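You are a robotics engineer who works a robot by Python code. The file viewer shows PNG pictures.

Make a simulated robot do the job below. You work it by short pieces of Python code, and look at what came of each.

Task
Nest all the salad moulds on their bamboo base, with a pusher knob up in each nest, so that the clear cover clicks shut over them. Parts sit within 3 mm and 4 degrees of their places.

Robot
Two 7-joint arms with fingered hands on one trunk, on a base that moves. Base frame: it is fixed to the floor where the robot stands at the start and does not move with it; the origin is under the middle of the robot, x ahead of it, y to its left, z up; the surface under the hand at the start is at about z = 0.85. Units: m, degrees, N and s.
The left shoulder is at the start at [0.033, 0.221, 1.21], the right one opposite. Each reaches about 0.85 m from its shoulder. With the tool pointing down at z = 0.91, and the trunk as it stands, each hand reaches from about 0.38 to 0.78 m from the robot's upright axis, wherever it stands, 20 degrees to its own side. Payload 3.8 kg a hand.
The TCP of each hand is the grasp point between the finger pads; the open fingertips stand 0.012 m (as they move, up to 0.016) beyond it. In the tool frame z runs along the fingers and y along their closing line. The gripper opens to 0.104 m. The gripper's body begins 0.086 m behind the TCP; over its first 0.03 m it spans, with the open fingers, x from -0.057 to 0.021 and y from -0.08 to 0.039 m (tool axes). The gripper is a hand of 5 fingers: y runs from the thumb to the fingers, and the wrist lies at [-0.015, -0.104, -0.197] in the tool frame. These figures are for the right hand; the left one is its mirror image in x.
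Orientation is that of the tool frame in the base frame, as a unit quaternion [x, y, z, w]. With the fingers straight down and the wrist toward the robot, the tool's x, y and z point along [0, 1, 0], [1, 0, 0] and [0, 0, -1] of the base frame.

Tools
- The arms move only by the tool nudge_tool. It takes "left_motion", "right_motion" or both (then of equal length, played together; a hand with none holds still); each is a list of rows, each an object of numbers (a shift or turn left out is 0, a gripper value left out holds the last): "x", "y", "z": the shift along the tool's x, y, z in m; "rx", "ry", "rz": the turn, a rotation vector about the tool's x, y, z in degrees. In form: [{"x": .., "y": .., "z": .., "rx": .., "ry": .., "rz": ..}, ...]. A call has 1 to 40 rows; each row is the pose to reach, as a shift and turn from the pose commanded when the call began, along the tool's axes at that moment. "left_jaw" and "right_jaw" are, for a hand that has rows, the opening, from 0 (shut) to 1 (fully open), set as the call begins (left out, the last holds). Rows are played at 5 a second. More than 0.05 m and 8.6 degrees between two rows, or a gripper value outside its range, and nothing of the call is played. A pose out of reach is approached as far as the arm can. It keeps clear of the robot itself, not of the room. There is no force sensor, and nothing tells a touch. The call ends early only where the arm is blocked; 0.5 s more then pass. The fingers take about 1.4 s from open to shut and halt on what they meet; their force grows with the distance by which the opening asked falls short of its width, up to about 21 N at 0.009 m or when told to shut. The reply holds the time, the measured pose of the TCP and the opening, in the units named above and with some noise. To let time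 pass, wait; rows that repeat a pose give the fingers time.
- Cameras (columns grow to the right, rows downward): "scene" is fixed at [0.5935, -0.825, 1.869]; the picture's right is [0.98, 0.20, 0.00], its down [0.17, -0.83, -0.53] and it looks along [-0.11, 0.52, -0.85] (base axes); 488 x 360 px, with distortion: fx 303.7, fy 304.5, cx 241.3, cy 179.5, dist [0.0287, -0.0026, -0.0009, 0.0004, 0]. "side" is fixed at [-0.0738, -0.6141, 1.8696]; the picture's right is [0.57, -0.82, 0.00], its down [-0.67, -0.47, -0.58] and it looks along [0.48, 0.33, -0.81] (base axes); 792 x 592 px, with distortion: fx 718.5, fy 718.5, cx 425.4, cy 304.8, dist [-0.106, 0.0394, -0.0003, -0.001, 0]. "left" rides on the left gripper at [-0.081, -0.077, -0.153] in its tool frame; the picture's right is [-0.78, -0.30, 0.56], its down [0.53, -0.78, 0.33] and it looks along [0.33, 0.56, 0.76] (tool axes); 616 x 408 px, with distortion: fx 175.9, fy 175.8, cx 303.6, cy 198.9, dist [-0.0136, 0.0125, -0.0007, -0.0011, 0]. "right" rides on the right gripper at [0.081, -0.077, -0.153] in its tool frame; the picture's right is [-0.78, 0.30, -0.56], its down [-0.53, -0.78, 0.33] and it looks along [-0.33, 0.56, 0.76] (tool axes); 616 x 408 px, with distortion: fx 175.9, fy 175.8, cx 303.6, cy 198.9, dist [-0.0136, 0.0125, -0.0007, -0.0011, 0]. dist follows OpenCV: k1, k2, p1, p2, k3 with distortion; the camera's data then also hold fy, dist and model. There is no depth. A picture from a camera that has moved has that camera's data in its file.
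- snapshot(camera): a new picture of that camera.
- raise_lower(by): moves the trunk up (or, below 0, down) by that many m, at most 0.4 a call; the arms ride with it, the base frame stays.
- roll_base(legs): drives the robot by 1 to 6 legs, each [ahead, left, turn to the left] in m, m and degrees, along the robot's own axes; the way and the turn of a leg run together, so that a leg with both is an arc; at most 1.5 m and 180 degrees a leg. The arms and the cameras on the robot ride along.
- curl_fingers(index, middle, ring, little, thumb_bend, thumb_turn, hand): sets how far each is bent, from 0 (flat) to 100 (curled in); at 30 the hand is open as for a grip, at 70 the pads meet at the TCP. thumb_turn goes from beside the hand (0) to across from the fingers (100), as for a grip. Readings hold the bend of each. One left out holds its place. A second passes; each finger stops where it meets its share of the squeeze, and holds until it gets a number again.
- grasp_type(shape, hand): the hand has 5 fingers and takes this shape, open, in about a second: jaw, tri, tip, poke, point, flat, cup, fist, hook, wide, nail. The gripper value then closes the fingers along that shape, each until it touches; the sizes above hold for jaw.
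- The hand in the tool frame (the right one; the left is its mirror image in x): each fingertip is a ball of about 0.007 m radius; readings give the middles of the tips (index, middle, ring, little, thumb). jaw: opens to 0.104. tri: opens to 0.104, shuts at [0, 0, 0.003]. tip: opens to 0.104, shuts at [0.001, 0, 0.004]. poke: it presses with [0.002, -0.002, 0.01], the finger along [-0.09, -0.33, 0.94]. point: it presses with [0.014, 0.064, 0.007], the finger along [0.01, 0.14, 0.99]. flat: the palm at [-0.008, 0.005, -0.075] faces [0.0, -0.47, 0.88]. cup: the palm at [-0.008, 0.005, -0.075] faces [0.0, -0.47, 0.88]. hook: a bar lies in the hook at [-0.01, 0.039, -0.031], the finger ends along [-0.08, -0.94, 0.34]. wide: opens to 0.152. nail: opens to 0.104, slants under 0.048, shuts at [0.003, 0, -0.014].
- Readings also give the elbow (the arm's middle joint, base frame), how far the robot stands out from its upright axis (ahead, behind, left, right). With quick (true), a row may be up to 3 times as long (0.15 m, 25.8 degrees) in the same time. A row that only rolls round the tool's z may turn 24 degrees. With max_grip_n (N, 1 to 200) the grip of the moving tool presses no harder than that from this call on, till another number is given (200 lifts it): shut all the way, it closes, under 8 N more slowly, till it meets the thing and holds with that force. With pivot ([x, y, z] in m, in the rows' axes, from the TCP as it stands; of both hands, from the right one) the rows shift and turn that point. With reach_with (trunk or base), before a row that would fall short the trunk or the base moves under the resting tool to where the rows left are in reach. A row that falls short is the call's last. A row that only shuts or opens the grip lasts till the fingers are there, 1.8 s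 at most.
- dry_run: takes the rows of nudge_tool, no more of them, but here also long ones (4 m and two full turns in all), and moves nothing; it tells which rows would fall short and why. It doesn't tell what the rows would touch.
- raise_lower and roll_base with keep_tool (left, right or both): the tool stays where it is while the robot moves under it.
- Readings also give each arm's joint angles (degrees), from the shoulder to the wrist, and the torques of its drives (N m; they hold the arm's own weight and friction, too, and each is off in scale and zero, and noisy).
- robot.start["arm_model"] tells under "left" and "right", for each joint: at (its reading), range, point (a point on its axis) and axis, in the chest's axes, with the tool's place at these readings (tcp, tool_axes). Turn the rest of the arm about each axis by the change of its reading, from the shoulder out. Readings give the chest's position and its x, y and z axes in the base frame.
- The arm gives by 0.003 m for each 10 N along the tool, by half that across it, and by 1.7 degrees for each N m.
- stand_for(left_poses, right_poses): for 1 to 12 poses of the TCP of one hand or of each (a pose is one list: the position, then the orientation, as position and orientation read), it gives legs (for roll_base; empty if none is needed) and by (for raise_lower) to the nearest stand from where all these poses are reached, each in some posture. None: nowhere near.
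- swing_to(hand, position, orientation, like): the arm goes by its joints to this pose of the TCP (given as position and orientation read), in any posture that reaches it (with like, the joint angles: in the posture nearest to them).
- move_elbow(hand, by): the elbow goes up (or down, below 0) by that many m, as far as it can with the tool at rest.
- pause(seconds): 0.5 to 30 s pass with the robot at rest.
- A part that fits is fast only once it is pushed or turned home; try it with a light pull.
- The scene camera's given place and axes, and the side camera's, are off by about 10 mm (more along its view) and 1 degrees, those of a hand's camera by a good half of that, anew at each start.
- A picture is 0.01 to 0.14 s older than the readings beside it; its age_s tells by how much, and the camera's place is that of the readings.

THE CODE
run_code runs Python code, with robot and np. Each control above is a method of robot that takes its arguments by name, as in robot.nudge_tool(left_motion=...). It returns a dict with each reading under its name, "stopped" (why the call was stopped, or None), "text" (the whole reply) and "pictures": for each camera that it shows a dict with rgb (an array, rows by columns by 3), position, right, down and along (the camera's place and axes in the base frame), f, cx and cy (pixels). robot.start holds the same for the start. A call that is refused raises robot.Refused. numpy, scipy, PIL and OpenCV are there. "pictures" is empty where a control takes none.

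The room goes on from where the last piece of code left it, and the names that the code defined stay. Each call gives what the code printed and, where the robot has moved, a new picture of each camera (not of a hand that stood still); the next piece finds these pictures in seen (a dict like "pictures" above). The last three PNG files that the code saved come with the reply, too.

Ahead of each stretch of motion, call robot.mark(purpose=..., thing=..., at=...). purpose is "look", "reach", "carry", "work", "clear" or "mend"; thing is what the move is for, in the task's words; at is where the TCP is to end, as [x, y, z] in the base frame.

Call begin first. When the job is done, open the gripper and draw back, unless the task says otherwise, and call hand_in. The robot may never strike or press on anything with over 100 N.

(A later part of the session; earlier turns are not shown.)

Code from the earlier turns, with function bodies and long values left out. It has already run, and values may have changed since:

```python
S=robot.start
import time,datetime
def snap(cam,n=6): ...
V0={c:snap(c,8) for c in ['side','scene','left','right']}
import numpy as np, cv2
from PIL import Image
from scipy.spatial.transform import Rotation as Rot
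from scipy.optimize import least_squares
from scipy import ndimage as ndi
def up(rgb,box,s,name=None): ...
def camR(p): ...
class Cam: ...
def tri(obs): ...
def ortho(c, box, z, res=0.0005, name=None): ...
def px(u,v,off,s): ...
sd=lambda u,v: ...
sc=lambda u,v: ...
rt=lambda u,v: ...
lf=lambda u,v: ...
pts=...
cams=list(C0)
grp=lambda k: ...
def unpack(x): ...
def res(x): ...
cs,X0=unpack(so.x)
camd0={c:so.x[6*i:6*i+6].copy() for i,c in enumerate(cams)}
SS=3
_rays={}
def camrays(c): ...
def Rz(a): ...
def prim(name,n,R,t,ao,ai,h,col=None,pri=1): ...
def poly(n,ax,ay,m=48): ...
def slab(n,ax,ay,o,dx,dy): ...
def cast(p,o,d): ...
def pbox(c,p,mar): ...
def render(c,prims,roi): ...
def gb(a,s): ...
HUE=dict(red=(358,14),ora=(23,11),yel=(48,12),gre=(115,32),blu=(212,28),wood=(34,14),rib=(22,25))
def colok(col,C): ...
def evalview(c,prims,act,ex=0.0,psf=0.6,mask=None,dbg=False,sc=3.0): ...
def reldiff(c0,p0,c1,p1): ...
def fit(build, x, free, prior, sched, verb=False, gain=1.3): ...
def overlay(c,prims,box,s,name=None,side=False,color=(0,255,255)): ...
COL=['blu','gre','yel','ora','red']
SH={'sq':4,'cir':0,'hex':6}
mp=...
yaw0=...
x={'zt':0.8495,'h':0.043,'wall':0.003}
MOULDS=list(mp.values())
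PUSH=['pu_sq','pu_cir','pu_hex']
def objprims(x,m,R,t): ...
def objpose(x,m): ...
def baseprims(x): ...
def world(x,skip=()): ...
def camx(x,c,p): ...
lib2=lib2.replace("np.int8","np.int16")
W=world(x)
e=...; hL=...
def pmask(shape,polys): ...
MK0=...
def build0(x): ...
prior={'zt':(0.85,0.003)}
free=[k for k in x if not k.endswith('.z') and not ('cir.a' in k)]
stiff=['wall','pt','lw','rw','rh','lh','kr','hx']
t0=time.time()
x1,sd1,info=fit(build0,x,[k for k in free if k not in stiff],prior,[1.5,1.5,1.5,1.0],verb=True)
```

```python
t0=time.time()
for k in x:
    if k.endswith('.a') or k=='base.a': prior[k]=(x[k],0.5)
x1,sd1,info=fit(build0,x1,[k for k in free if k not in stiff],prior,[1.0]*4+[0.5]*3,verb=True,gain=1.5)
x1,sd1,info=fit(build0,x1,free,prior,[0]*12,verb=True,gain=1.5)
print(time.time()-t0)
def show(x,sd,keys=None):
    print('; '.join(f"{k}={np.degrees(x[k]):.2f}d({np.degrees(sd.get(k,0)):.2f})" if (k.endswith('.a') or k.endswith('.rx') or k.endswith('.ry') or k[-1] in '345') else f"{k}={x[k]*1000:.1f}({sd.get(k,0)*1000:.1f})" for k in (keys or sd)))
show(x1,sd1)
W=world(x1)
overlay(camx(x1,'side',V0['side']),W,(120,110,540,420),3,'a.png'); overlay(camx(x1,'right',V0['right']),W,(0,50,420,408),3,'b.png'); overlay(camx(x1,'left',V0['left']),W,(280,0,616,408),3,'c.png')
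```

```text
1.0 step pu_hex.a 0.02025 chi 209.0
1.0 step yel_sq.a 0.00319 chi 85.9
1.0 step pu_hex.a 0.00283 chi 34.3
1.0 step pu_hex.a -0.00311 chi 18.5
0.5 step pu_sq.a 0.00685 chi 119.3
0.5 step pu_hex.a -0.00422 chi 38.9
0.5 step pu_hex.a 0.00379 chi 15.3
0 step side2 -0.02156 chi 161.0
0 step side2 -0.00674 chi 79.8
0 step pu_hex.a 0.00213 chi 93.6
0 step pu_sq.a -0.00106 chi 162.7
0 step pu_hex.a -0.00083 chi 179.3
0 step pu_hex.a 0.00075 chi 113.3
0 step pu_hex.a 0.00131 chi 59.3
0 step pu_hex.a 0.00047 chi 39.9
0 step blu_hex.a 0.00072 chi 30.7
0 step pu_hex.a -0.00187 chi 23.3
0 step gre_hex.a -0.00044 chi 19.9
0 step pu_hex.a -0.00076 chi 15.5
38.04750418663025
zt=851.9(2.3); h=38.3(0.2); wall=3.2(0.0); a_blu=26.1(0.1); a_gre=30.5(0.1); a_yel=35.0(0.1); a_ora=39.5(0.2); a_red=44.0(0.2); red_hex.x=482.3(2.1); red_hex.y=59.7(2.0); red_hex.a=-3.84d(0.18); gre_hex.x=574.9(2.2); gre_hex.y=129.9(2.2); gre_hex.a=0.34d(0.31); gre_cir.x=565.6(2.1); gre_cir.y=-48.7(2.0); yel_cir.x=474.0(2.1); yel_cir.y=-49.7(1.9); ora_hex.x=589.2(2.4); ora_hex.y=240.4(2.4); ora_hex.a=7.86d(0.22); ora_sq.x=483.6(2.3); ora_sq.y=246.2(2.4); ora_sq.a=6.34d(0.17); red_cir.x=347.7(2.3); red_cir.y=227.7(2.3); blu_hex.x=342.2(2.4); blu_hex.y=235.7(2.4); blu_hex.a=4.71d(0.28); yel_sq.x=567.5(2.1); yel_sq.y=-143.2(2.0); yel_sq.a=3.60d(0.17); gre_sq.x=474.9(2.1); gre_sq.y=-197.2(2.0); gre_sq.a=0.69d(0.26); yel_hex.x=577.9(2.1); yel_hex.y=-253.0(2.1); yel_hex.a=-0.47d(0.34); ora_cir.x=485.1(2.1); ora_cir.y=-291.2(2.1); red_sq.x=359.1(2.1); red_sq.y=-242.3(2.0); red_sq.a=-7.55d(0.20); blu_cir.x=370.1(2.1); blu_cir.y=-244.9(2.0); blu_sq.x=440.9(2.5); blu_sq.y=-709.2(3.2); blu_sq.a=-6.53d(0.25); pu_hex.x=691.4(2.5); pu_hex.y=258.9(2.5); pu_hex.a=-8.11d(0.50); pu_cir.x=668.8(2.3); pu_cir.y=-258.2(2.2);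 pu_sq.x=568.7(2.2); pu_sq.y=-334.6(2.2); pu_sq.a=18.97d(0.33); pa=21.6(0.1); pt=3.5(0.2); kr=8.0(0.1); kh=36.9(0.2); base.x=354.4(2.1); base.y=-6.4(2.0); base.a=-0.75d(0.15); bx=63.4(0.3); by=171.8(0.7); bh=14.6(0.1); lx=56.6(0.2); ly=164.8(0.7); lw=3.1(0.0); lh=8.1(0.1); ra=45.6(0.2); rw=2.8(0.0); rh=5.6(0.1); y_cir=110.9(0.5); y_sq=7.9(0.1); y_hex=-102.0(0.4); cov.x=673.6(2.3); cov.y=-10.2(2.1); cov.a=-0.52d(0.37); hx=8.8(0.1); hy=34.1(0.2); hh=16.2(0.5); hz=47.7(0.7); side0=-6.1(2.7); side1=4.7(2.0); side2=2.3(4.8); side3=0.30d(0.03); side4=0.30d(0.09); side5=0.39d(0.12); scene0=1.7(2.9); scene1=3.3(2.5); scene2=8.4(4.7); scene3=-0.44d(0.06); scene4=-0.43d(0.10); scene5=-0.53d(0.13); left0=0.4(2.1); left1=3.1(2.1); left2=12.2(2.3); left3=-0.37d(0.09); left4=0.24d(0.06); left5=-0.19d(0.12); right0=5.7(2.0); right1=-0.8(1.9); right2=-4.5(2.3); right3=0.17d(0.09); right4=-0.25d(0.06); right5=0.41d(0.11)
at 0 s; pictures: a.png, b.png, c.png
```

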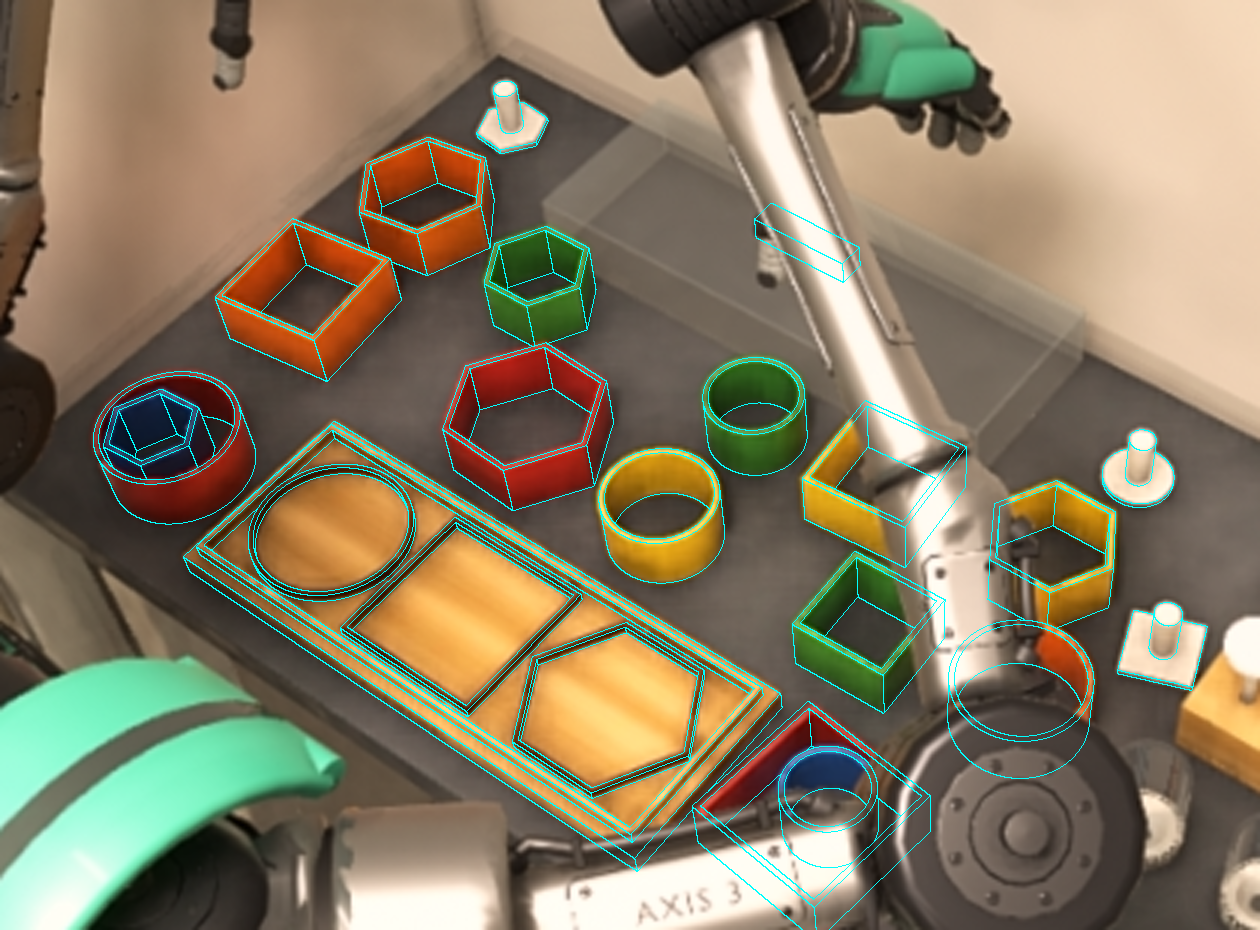

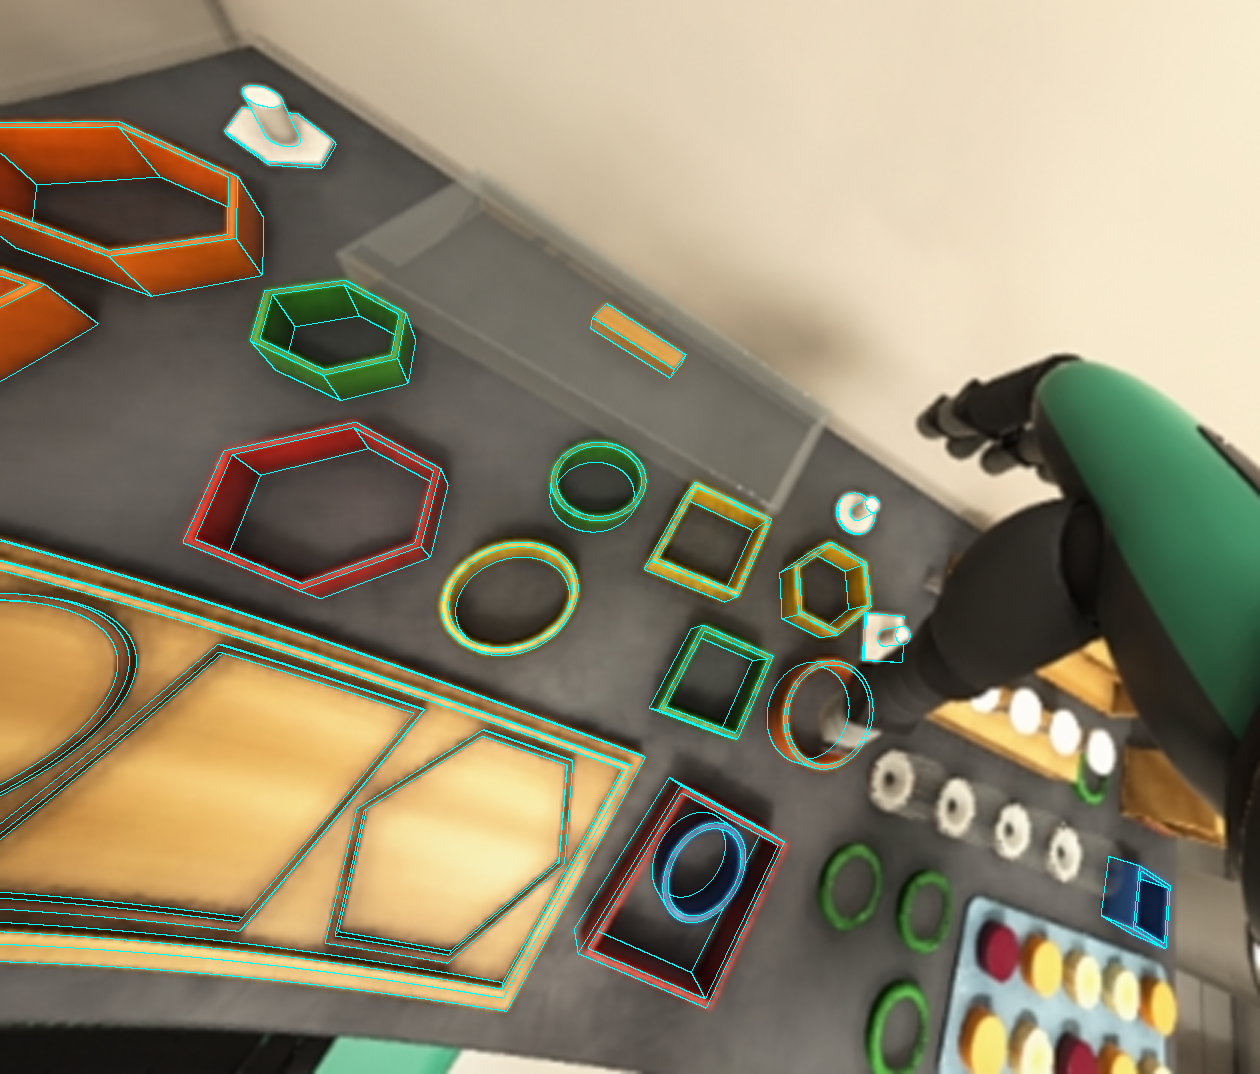

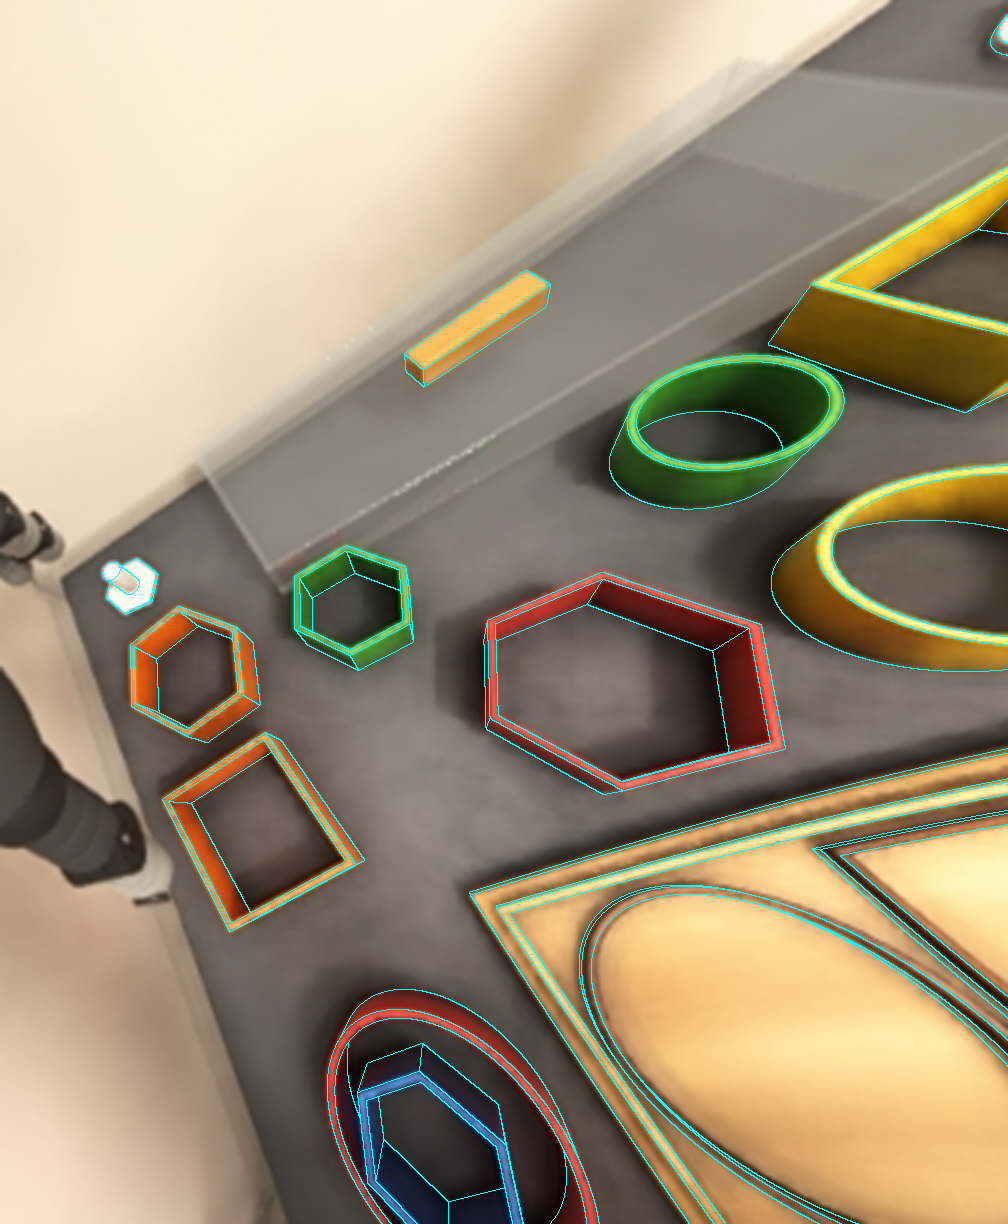

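```python
x=dict(x1)
lib3=r'''
AM=robot.start['arm_model']
def fk(hand,q):
    a=AM[hand]; R=np.eye(3); t=np.zeros(3); pts=[]; axs=[]
    for i in range(7):
        p=R@np.array(a['point'][i])+t; w=R@np.array(a['axis'][i]); w/=np.linalg.norm(w); pts.append(p); axs.append(w)
        Q=Rot.from_rotvec(w*np.radians(q[i]-a['at'][i])).as_matrix(); R=Q@R; t=Q@(t-p)+p
    T=np.array(a['tool_axes']).T; U,_,Vt=np.linalg.svd(T)
    return R@np.array(a['tcp'])+t,R@(U@Vt),np.array(pts),np.array(axs)
RD=np.array([[0,1,0],[1,0,0],[0,0,-1.]]).T
def Rtool(yaw): return Rz(np.radians(yaw))@RD
def quat(R): return Rot.from_matrix(R).as_quat().tolist()
def yawof(R): return np.degrees(np.arctan2(R[1,1],R[0,1]))
def tiltof(R): return np.degrees(Rot.from_matrix(R@Rtool(yawof(R)).T).as_rotvec()[:2])
def ik(hand,p,R,q0,cp,cR,wq=0.0,qr=None):
    pc=cR.T@(np.array(p)-cp); Rc=cR.T@R; rg=np.array(AM[hand]['range']); q=np.array(q0,float)
    for it in range(120):
        P,Q,pts,axs=fk(hand,q); e=np.r_[pc-P,0.3*Rot.from_matrix(Rc@Q.T).as_rotvec()]
        J=np.vstack([np.cross(axs,P-pts).T,0.3*axs.T]); n=np.linalg.norm(e)
        if n<1e-5 and (qr is None or it>40): break
        if n>0.05: e*=0.05/n
        fr=np.ones(7,bool)
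        for k in range(3):
            Jf=J*fr; Ji=Jf.T@np.linalg.inv(Jf@Jf.T+1e-4*np.eye(6)); d=Ji@e
            if qr is not None and it<40: d+=(np.eye(7)-Ji@Jf)@(fr*np.radians(qr-q))*wq
            bad=((q<=rg[:,0]+1.01)&(d<0))|((q>=rg[:,1]-1.01)&(d>0))
            if not bad.any(): break
            fr&=~bad
        q=np.clip(q+np.degrees(d),rg[:,0]+1,rg[:,1]-1)
    P,Q,pts,axs=fk(hand,q); return q,n,pts@cR.T+cp
'''
open('lib3.py','w').write(lib3); exec(lib3)
cp0=np.array(S['chest position']); cR0=np.array(S['chest axes']).T
for h in ['left','right']:
    P,Q,ptsj,axs=fk(h,S[h+'_joint angles']); print(h,cR0@P+cp0,S[h+'_position']); print(ptsj@cR0.T+cp0)
CS={c:camx(x,c,V0[c]) for c in cams}
s2=lambda u,v:px(u,v,(440,220),3)
ob={'plunger1':[(298,317),(497,583)],'plunger2':[(386,366),(486,642)],'plunger4':[(567,465),(456,768)],'blockNR':[(570,570),(420,815)],'blockFR':[(612,506),(487,818)],'rackFL':[(413,107),(673,590)],'rackNL':[(346,180),(590,572)],'rackFR':[(899,357),(622,968)],'sampleRing':[(976,575),(409,1025)],'cup4top':[(575,680),(330,818)],'cup4bot':[(553,720),(336,845)],'ring4':[(672,628),(427,900)],'trayFR':[(803,1000),(203,1048)],'slice':[(745,1005),(173,1000)],'sampleNR':[(990,712),(446,1112)]}
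for k,(a,b) in ob.items():
    X,e=tri([(CS['side'],s2(*a)),(CS['scene'],sc(*b))]); print(k,X,np.round(e,1).tolist())
ims=[ortho(CS[c],(0.25,0.78,-0.92,-0.18),x['zt'],0.0007) for c in ['side','scene']]
Image.fromarray(np.vstack(ims)).save('a.png')
print(robot.dry_run(left_motion=[dict(x=-0.22,y=-0.17,z=0.19)])['text'])
print(robot.dry_run(right_motion=[dict(x=0.17,y=-0.155,z=0.275)])['text'])
up(V0['scene']['rgb'],(0,0,488,360),3,'b.png')
```

```text
left [0.5222 0.2274 1.0823] [0.5234, 0.2281, 1.0822]
[[0.0325 0.1516 1.2104]
 [0.0325 0.2206 1.2104]
 [0.0874 0.2299 1.1429]
 [0.2384 0.2518 1.0037]
 [0.3136 0.2509 1.0827]
 [0.4179 0.2427 1.2795]
 [0.451  0.2426 1.2356]]
right [ 0.5095 -0.1684  1.1668] [0.5106, -0.168, 1.1655]
[[ 0.0325 -0.1526  1.2104]
 [ 0.0325 -0.2216  1.2104]
 [ 0.092  -0.285   1.2001]
 [ 0.2506 -0.4171  1.1908]
 [ 0.3174 -0.3523  1.2475]
 [ 0.405  -0.1834  1.364 ]
 [ 0.4381 -0.1834  1.32  ]]
plunger1 [ 0.5429 -0.3987  0.9404] [[-0.2, -0.3], [-0.1, 0.2]]
plunger2 [ 0.544  -0.4505  0.9374] [[-0.3, -0.4], [-0.1, 0.2]]
plunger4 [ 0.542  -0.555   0.9384] [[-0.0, -0.0], [-0.0, 0.0]]
blockNR [ 0.5194 -0.5813  0.8875] [[0.5, 0.6], [0.2, -0.4]]
blockFR [ 0.5697 -0.578   0.8864] [[-2.0, -2.4], [-0.7, 1.4]]
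rackFL [ 0.6828 -0.3882  0.9674] [[-0.6, -0.8], [-0.2, 0.5]]
rackNL [ 0.6163 -0.384   0.9667] [[0.2, 0.3], [0.1, -0.2]]
rackFR [ 0.6823 -0.6718  0.9615] [[-0.4, -0.4], [-0.1, 0.3]]
sampleRing [ 0.5506 -0.7412  1.0054] [[-0.5, -0.5], [-0.2, 0.3]]
cup4top [ 0.4532 -0.6071  0.9106] [[-0.9, -1.0], [-0.3, 0.6]]
cup4bot [ 0.4563 -0.6105  0.8552] [[0.7, 0.8], [0.3, -0.4]]
ring4 [ 0.5368 -0.6383  0.8589] [[-0.2, -0.2], [-0.1, 0.1]]
trayFR [ 0.3964 -0.7732  0.8489] [[-0.3, -0.3], [-0.1, 0.2]]
slice [ 0.3689 -0.7481  0.8702] [[0.0, 0.0], [0.0, -0.0]]
sampleNR [ 0.579  -0.7853  0.8734] [[-5.1, -5.1], [-1.9, 3.6]]
every row is in reach
left fingertips at the last pose, as now bent (base frame): [[0.41, 0.002, 0.889], [0.411, 0.019, 0.888], [0.412, 0.036, 0.892], [0.409, 0.051, 0.911], [0.293, 0.008, 0.89]]
every row is in reach
right fingertips at the last pose, as now bent (base frame): [[0.413, 0.009, 0.888], [0.414, -0.008, 0.887], [0.414, -0.025, 0.891], [0.412, -0.04, 0.91], [0.296, 0.002, 0.889]]
at 0 s; pictures: scene, side, a.png, b.png
```

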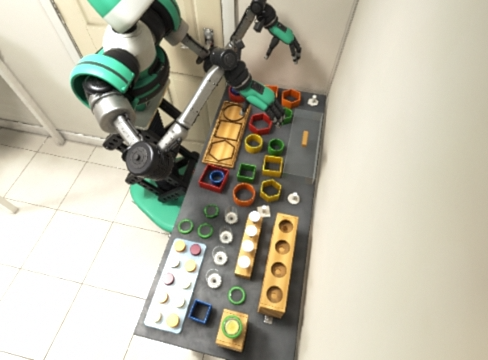

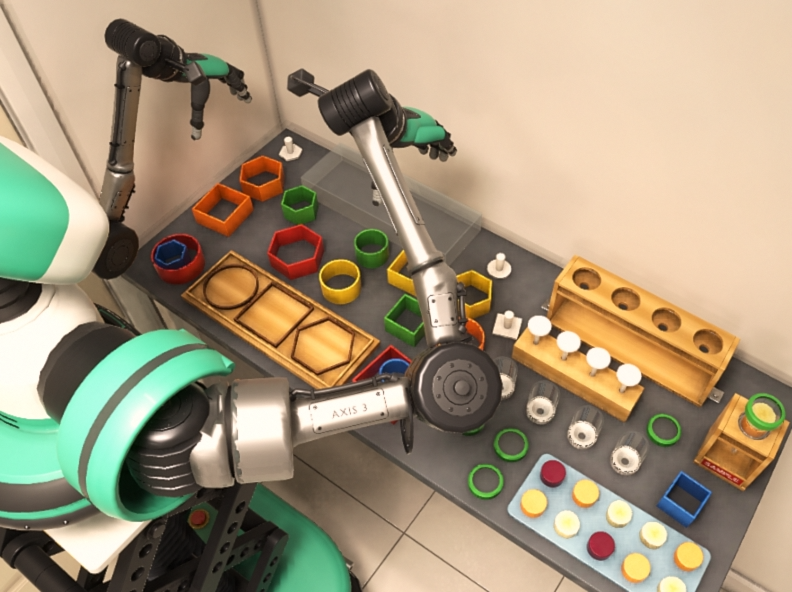

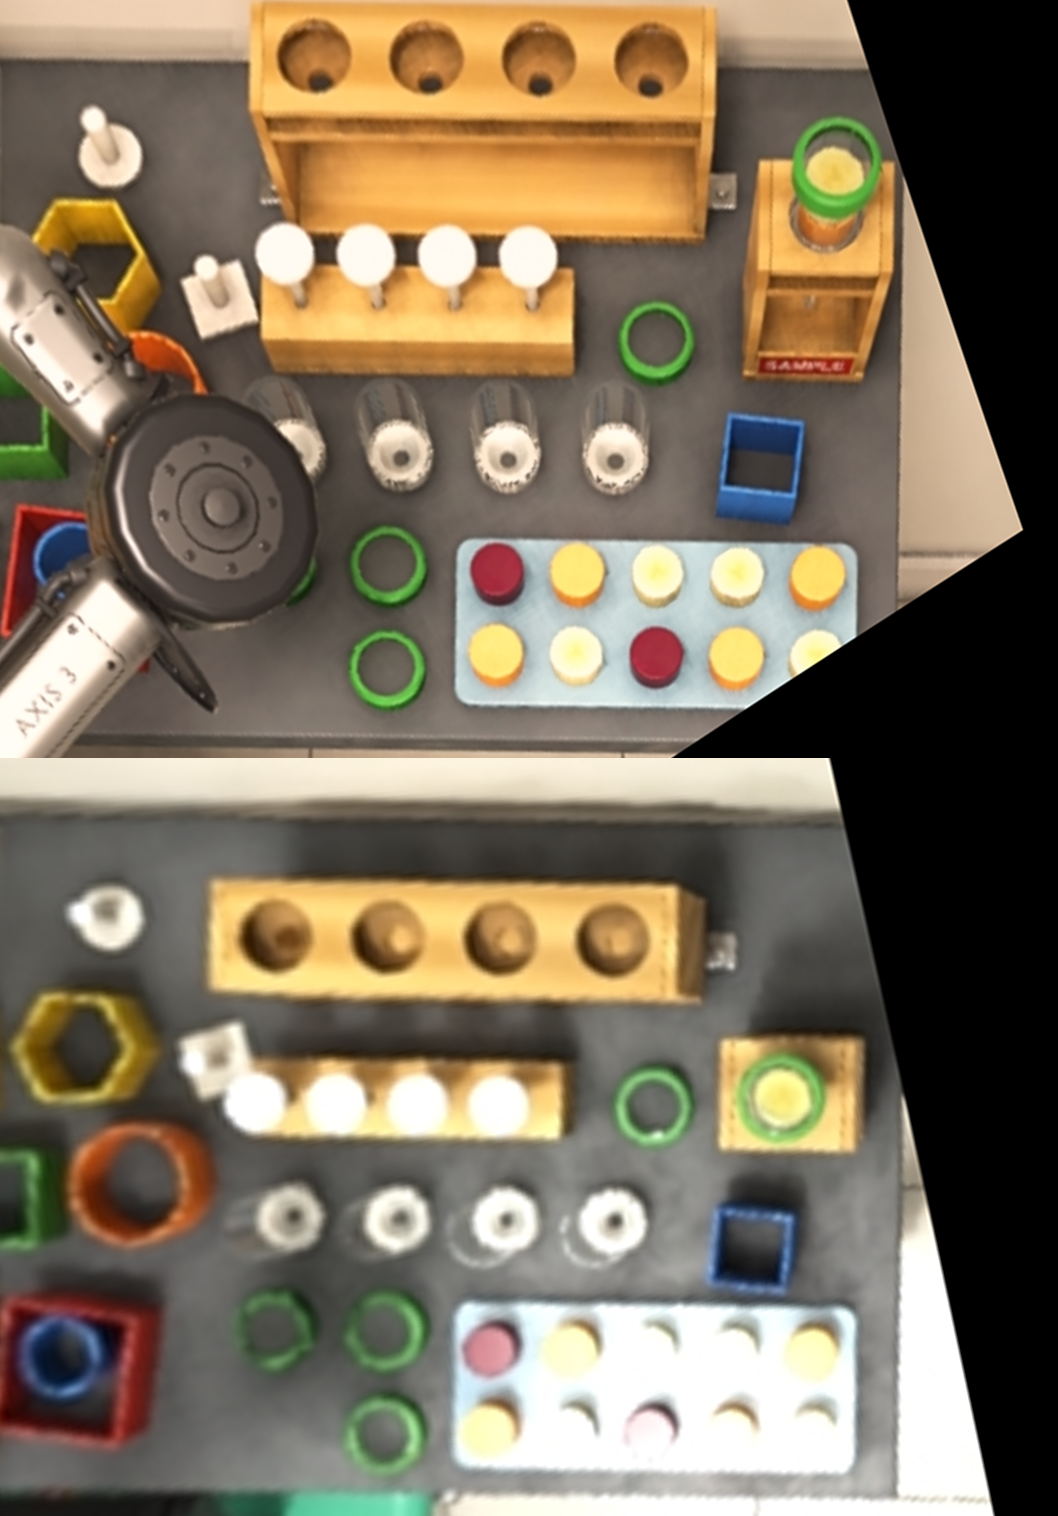

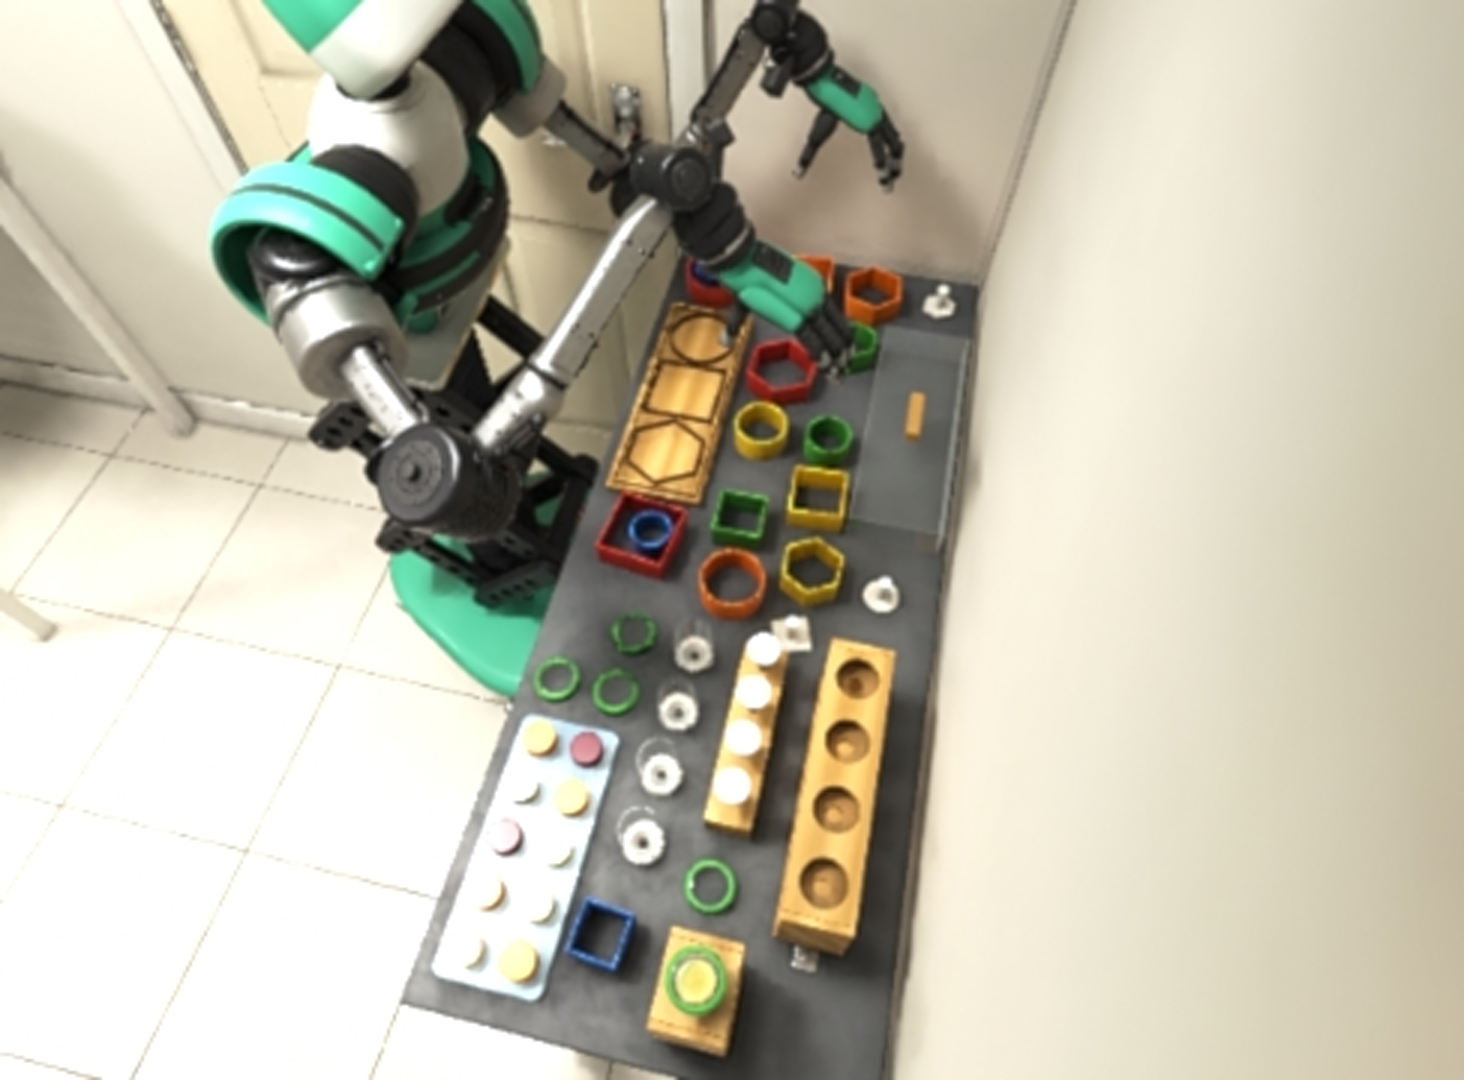

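```python
X,e=tri([(CS['scene'],px(627,100,(0,0),3)),(CS['side'],np.array([112,300.]))]); 
print('handle plate on wall y=.33:',[ (lambda d,c:c.t+d*(yy-c.t[1])/d[1])(CS['scene'].ray(px(627,105,(0,0),3)),CS['scene']) for yy in (0.33,0.30)])
def swivels(hand,p,R,cp,cR):
    sg=1 if hand=='left' else -1; out=[]; q=np.array([20,15*1,0,100,0,-50,0.])
    for ab in (5,20,35,50,70):
        qr=np.array([10,ab,0,100,0,-50,0.]); q=qr.copy()
        rg=np.array(AM[hand]['range']); pc=cR.T@(np.array(p)-cp); Rc=cR.T@R
        def f(v):
            qq=np.r_[v[0],ab,v[1:]]; P,Q,_,_=fk(hand,qq); return np.r_[P-pc,0.3*Rot.from_matrix(Rc@Q.T).as_rotvec()]
        so=least_squares(f,np.r_[q[0],q[2:]],bounds=(np.delete(rg[:,0],1),np.delete(rg[:,1],1)),x_scale=30,max_nfev=40)
        qq=np.r_[so.x[0],ab,so.x[1:]]
        if np.linalg.norm(so.fun)<1e-3: out.append((np.round(qq).astype(int).tolist(),np.round(fk(hand,qq)[2][3]@cR.T+cp,2).tolist()))
    return out
cp=cp0+[0,-0.12,0]
for h,n,p,yw in [('right','nsq',(0.354,0.0015,0.9),0),('right','ncir',(0.356,0.1045,0.9),0),('right','ncir',(0.356,0.1045,0.96),20),('right','blsq',(0.441,-0.709,0.885),-6.5),('right','pucir',(0.669,-0.258,0.885),0),('right','redsq',(0.359,-0.242,0.885),-7),
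  ('left','nhex',(0.353,-0.108,0.9),0),('left','nhex',(0.353,-0.108,0.96),0),('left','nsq',(0.354,0.0,0.9),0),('left','puhex',(0.691,0.259,0.885),10),('left','redcir',(0.348,0.228,0.885),0),('left','orsq',(0.484,0.246,0.885),6)]:
    print(h,n,yw)
    for o in swivels(h,p,Rtool(yw),cp,cR0): print('   ',o)
```

```text
handle plate on wall y=.33: [array([0.1981, 0.33  , 1.0692]), array([0.2085, 0.3   , 1.0898])]
right nsq 0
    ([60, 5, -85, 109, 19, -105, 90], [0.28, -0.34, 1.05])
right ncir 0
right ncir 20
right blsq -6.5
    ([55, 5, 75, 86, -13, -90, -70], [0.26, -0.4, 1.03])
    ([27, 20, 49, 86, 21, -88, -42], [0.15, -0.46, 0.97])
    ([11, 35, 36, 86, 42, -79, -26], [0.08, -0.52, 0.99])
    ([-1, 50, 28, 86, 57, -67, -16], [0.04, -0.57, 1.03])
    ([-19, 70, 22, 86, 76, -49, -7], [0.02, -0.62, 1.12])
right pucir 0
    ([48, 5, -20, 66, 7, -71, 17], [0.25, -0.36, 1.02])
    ([58, 20, -48, 66, 28, -66, 34], [0.27, -0.42, 1.06])
right redsq -7
    ([-9, 5, -23, 139, -18, -91, 24], [-0.01, -0.36, 0.92])
    ([-2, 20, -28, 139, -10, -95, 39], [0.03, -0.43, 0.93])
    ([9, 35, -38, 139, 0, -96, 55], [0.08, -0.49, 0.96])
    ([31, 50, -58, 139, 13, -94, 75], [0.14, -0.55, 1.03])
left nhex 0
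    ([5, 5, -43, 131, -21, -100, 35], [0.06, 0.11, 0.92])
    ([23, 20, -55, 131, -5, -104, 56], [0.14, 0.18, 0.95])
left nhex 0
    ([17, 5, -45, 135, -15, -113, 38], [0.12, 0.11, 0.93])
    ([36, 20, -56, 135, 7, -115, 61], [0.19, 0.18, 0.98])
left nsq 0
    ([-9, 5, -21, 142, -13, -92, 17], [-0.01, 0.12, 0.92])
    ([-3, 20, -26, 142, -5, -95, 31], [0.02, 0.19, 0.93])
    ([7, 35, -34, 142, 5, -95, 47], [0.07, 0.25, 0.96])
    ([25, 50, -50, 142, 15, -92, 65], [0.12, 0.31, 1.02])
left puhex 10
    ([57, 5, 25, 49, -9, -63, -14], [0.28, 0.14, 1.06])
    ([55, 20, -6, 49, 17, -62, 2], [0.26, 0.2, 1.06])
    ([62, 35, -44, 49, 44, -55, 16], [0.26, 0.25, 1.1])
left redcir 0
    ([-12, 5, 30, 137, 26, -88, -16], [-0.03, 0.14, 0.93])
    ([-21, 20, 27, 137, 33, -80, -2], [-0.06, 0.21, 0.96])
    ([-29, 35, 26, 137, 39, -71, 10], [-0.07, 0.28, 1.0])
    ([-40, 50, 29, 137, 42, -61, 23], [-0.07, 0.33, 1.07])
left orsq 6
    ([14, 5, 23, 112, 11, -87, -14], [0.11, 0.14, 0.93])
    ([9, 20, 15, 112, 21, -83, 0], [0.08, 0.21, 0.94])
    ([6, 35, 7, 112, 30, -77, 12], [0.07, 0.27, 0.97])
    ([5, 50, -1, 112, 37, -70, 24], [0.06, 0.32, 1.02])
    ([11, 70, -18, 112, 45, -57, 40], [0.07, 0.37, 1.11])
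at 0 s; pictures: none, as the robot has not moved
```

```python
def stretch(im,lo=1,hi=99):
    a,b=np.percentile(im,[lo,hi]); return np.clip((im.astype(float)-a)/(b-a)*255,0,255).astype(np.uint8)
ims=[stretch(up(V0['side']['rgb'],(230,30,330,150),6)),stretch(up(V0['right']['rgb'],(20,0,120,120),6))]
ims2=[stretch(up(V0['left']['rgb'],(230,110,330,230),6)),stretch(up(V0['scene']['rgb'],(280,0,380,120),6))]
Image.fromarray(np.vstack([np.hstack(ims),np.hstack(ims2)])).save('a.png')
for uv in [(20,388),(300,438),(150,412)]: print('floor',CS['scene'].onz(px(*uv,(0,0),3),0.0))
Image.fromarray(np.hstack([up(V0['side']['rgb'],(90,10,270,160),4),up(V0['side']['rgb'],(280,60,460,210),4)])).save('b.png')
Image.fromarray(up(V0['scene']['rgb'],(170,0,320,140),8)).save('c.png')
```

```text
floor [-1.5599  0.3524  0.    ]
floor [-0.7792  0.3582  0.    ]
floor [-1.1918  0.3529  0.    ]
at 0 s; pictures: a.png, b.png, c.png
```

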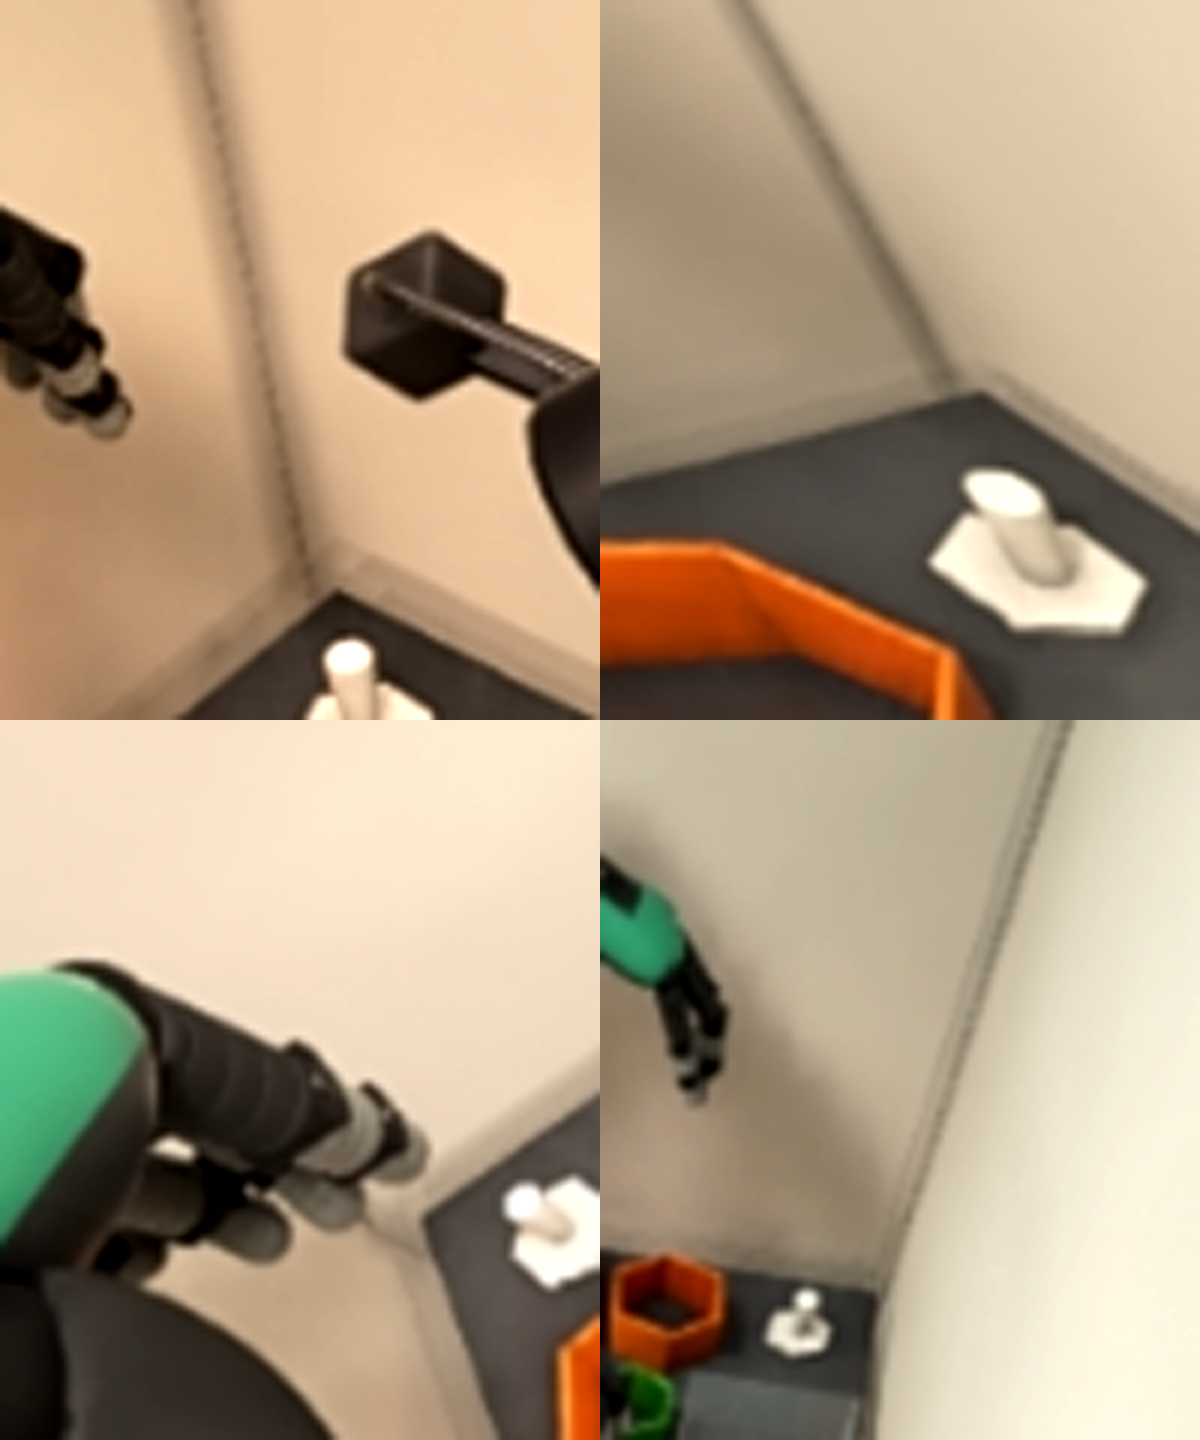

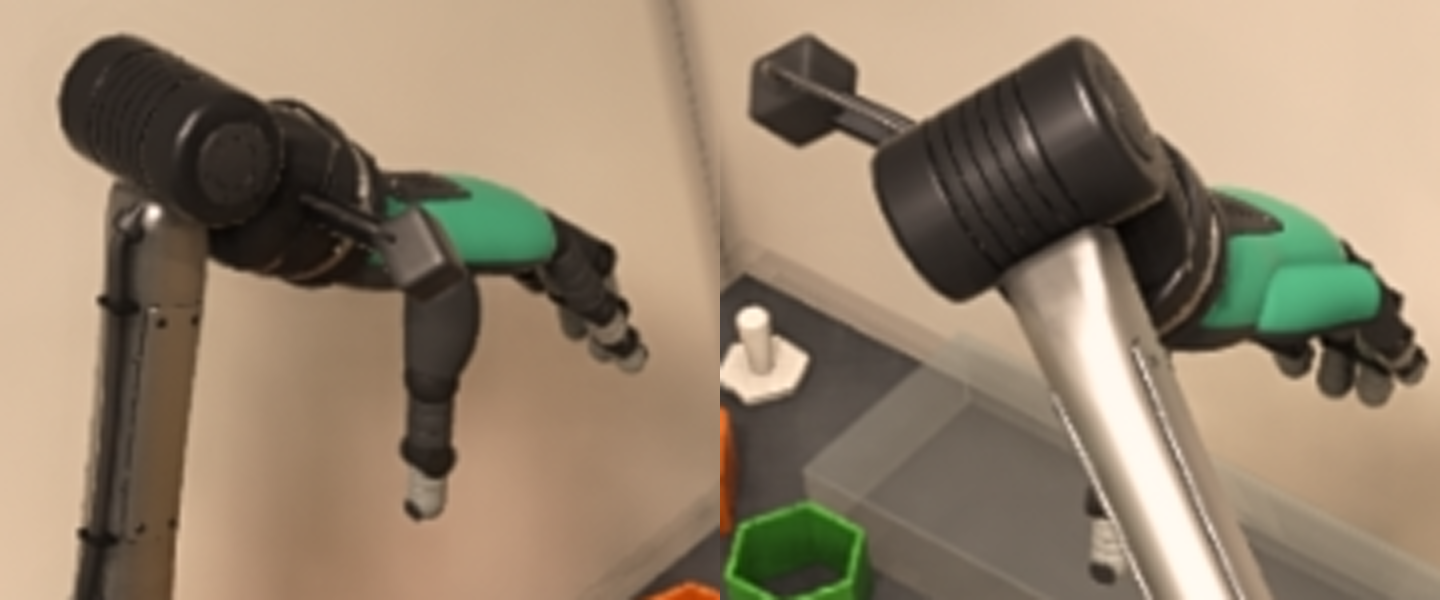

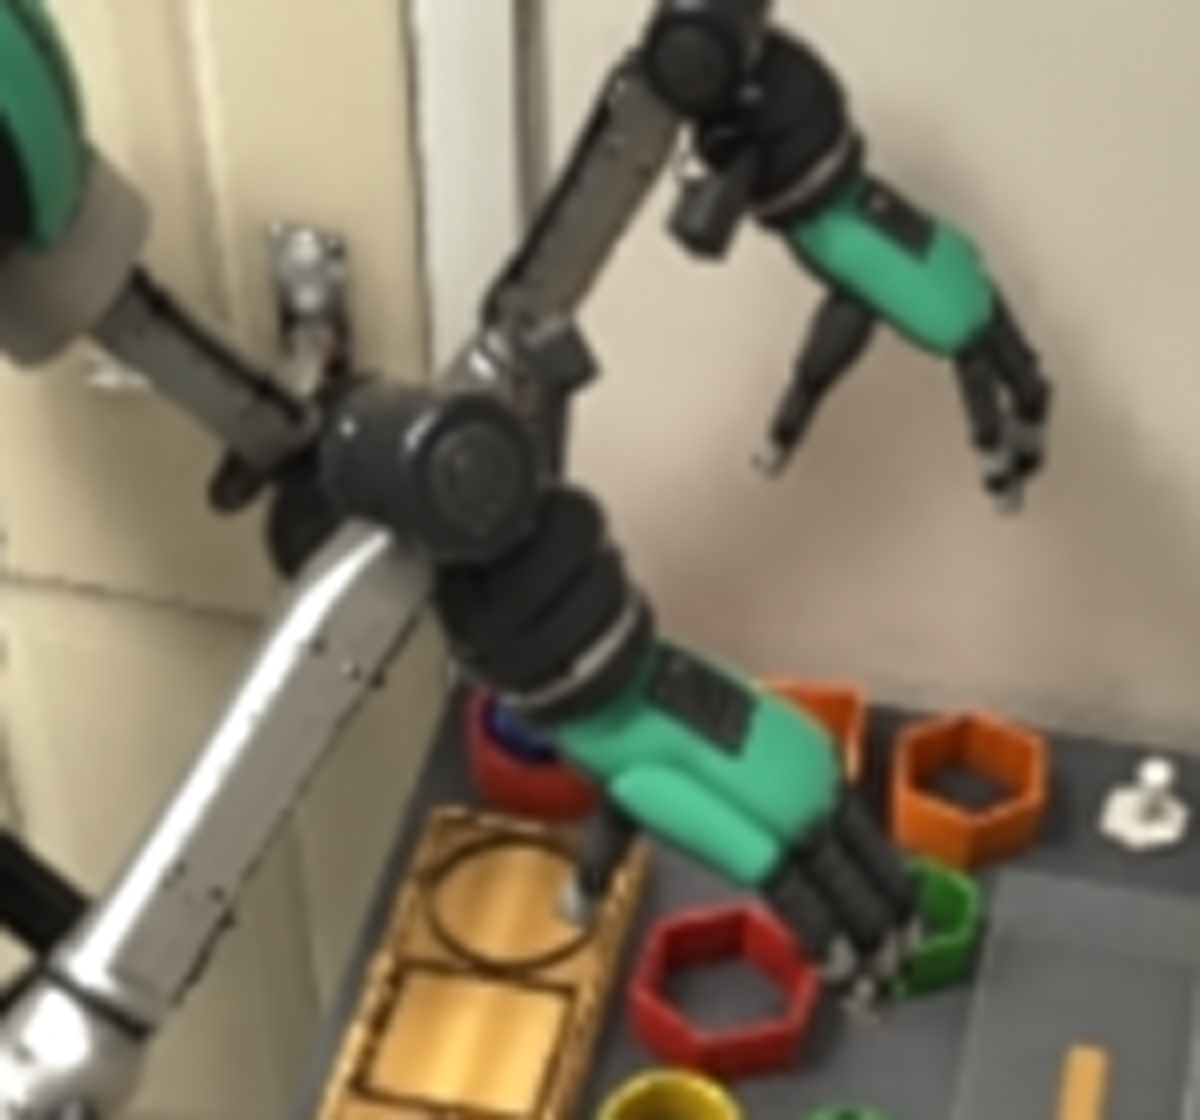

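```python
L={'side':[px(200,30,(230,30),6),px(297,540,(230,30),6)],'right':[px(745-600,20,(20,0),6),px(925-600,350,(20,0),6)],'scene':[px(1062-600,750-720,(280,0),6),px(900-600,1230-720,(280,0),6)],'left':[np.array([20,37.]),np.array([200,137.])]}
A=[];b=[]
for c,l in L.items():
    for uv in l:
        d=CS[c].ray(uv); n=np.array([-d[1],d[0]]); n/=np.linalg.norm(n); A.append(n); b.append(n@CS[c].t[:2])
A=np.array(A);b=np.array(b); cw=np.linalg.lstsq(A[:6],b[:6],rcond=None)[0]; print(cw,A@cw-b)
print('table corner',tri([(CS[c],uv) for c,uv in pts['corner'].items()]))
def rows_from(p0,R0,poses):
    rows=[]
    for p,R in poses:
        d=R0.T@(np.array(p)-p0); r=np.degrees(Rot.from_matrix(R0.T@R).as_rotvec())
        rows.append(dict(x=float(d[0]),y=float(d[1]),z=float(d[2]),rx=float(r[0]),ry=float(r[1]),rz=float(r[2])))
    return rows
CMD={h:(np.array(S[h+'_position']),Rot.from_quat(S[h+'_orientation']).as_matrix()) for h in ['left','right']}
def dry(h,poses): return robot.dry_run(**{h+'_motion':rows_from(*CMD[h],poses)})['text']
print(dry('right',[((0.569,-0.335,0.98),Rtool(20)),((0.569,-0.335,0.885),Rtool(20)),((0.569,-0.335,0.98),Rtool(20)),((0.354,0,0.96),Rtool(0)),((0.354,0,0.9),Rtool(0)),((0.354,0,1.0),Rtool(0)),((0.441,-0.709,1.0),Rtool(-6.5)),((0.441,-0.709,0.885),Rtool(-6.5))]))
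print(dry('right',[((0.669,-0.258,0.98),Rtool(0)),((0.669,-0.258,0.885),Rtool(0)),((0.669,-0.258,0.96),Rtool(0)),((0.356,0.105,0.96),Rtool(0)),((0.356,0.105,0.9),Rtool(0))]))
print(robot.stand_for(left_poses=[[0.691,0.259,0.885]+quat(Rtool(0)),[0.569,-0.335,0.885]+quat(Rtool(0)),[0.353,-0.108,0.9]+quat(Rtool(0)),[0.348,0.228,0.885]+quat(Rtool(0))])['text'])
```

```text
[0.7565 0.3471] [ 0.0009 -0.0004  0.0002 -0.0009  0.003  -0.0028  0.0012  0.0073]
table corner (array([0.7447, 0.3193, 0.8502]), [array([-0.7757,  0.2656]), array([0.7782, 0.2006]), array([-0.4209, -0.4229]), array([-0.1774,  0.2065])])
right hand would fall short: row 1, 2, 3, 7, 8 (row 1: joint 7 at its end (1 is at the shoulder); short by 0.017 m and 1.0 degrees; another posture of the arm reaches the last pose; with reach_with the robot looks for a place from which the rows are in reach)
right fingertips at the last pose, as now bent (base frame): [[0.499, -0.71, 0.884], [0.498, -0.727, 0.883], [0.496, -0.743, 0.887], [0.492, -0.758, 0.906], [0.382, -0.702, 0.885]]
every row is in reach
right fingertips at the last pose, as now bent (base frame): [[0.412, 0.111, 0.898], [0.413, 0.094, 0.897], [0.413, 0.077, 0.901], [0.411, 0.062, 0.92], [0.295, 0.105, 0.899]]
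legs: [[0.0, -0.075, 0.0], [0.0, 0.0, -60.0]]
by: 0.1
at 0 s; pictures: scene, side
```

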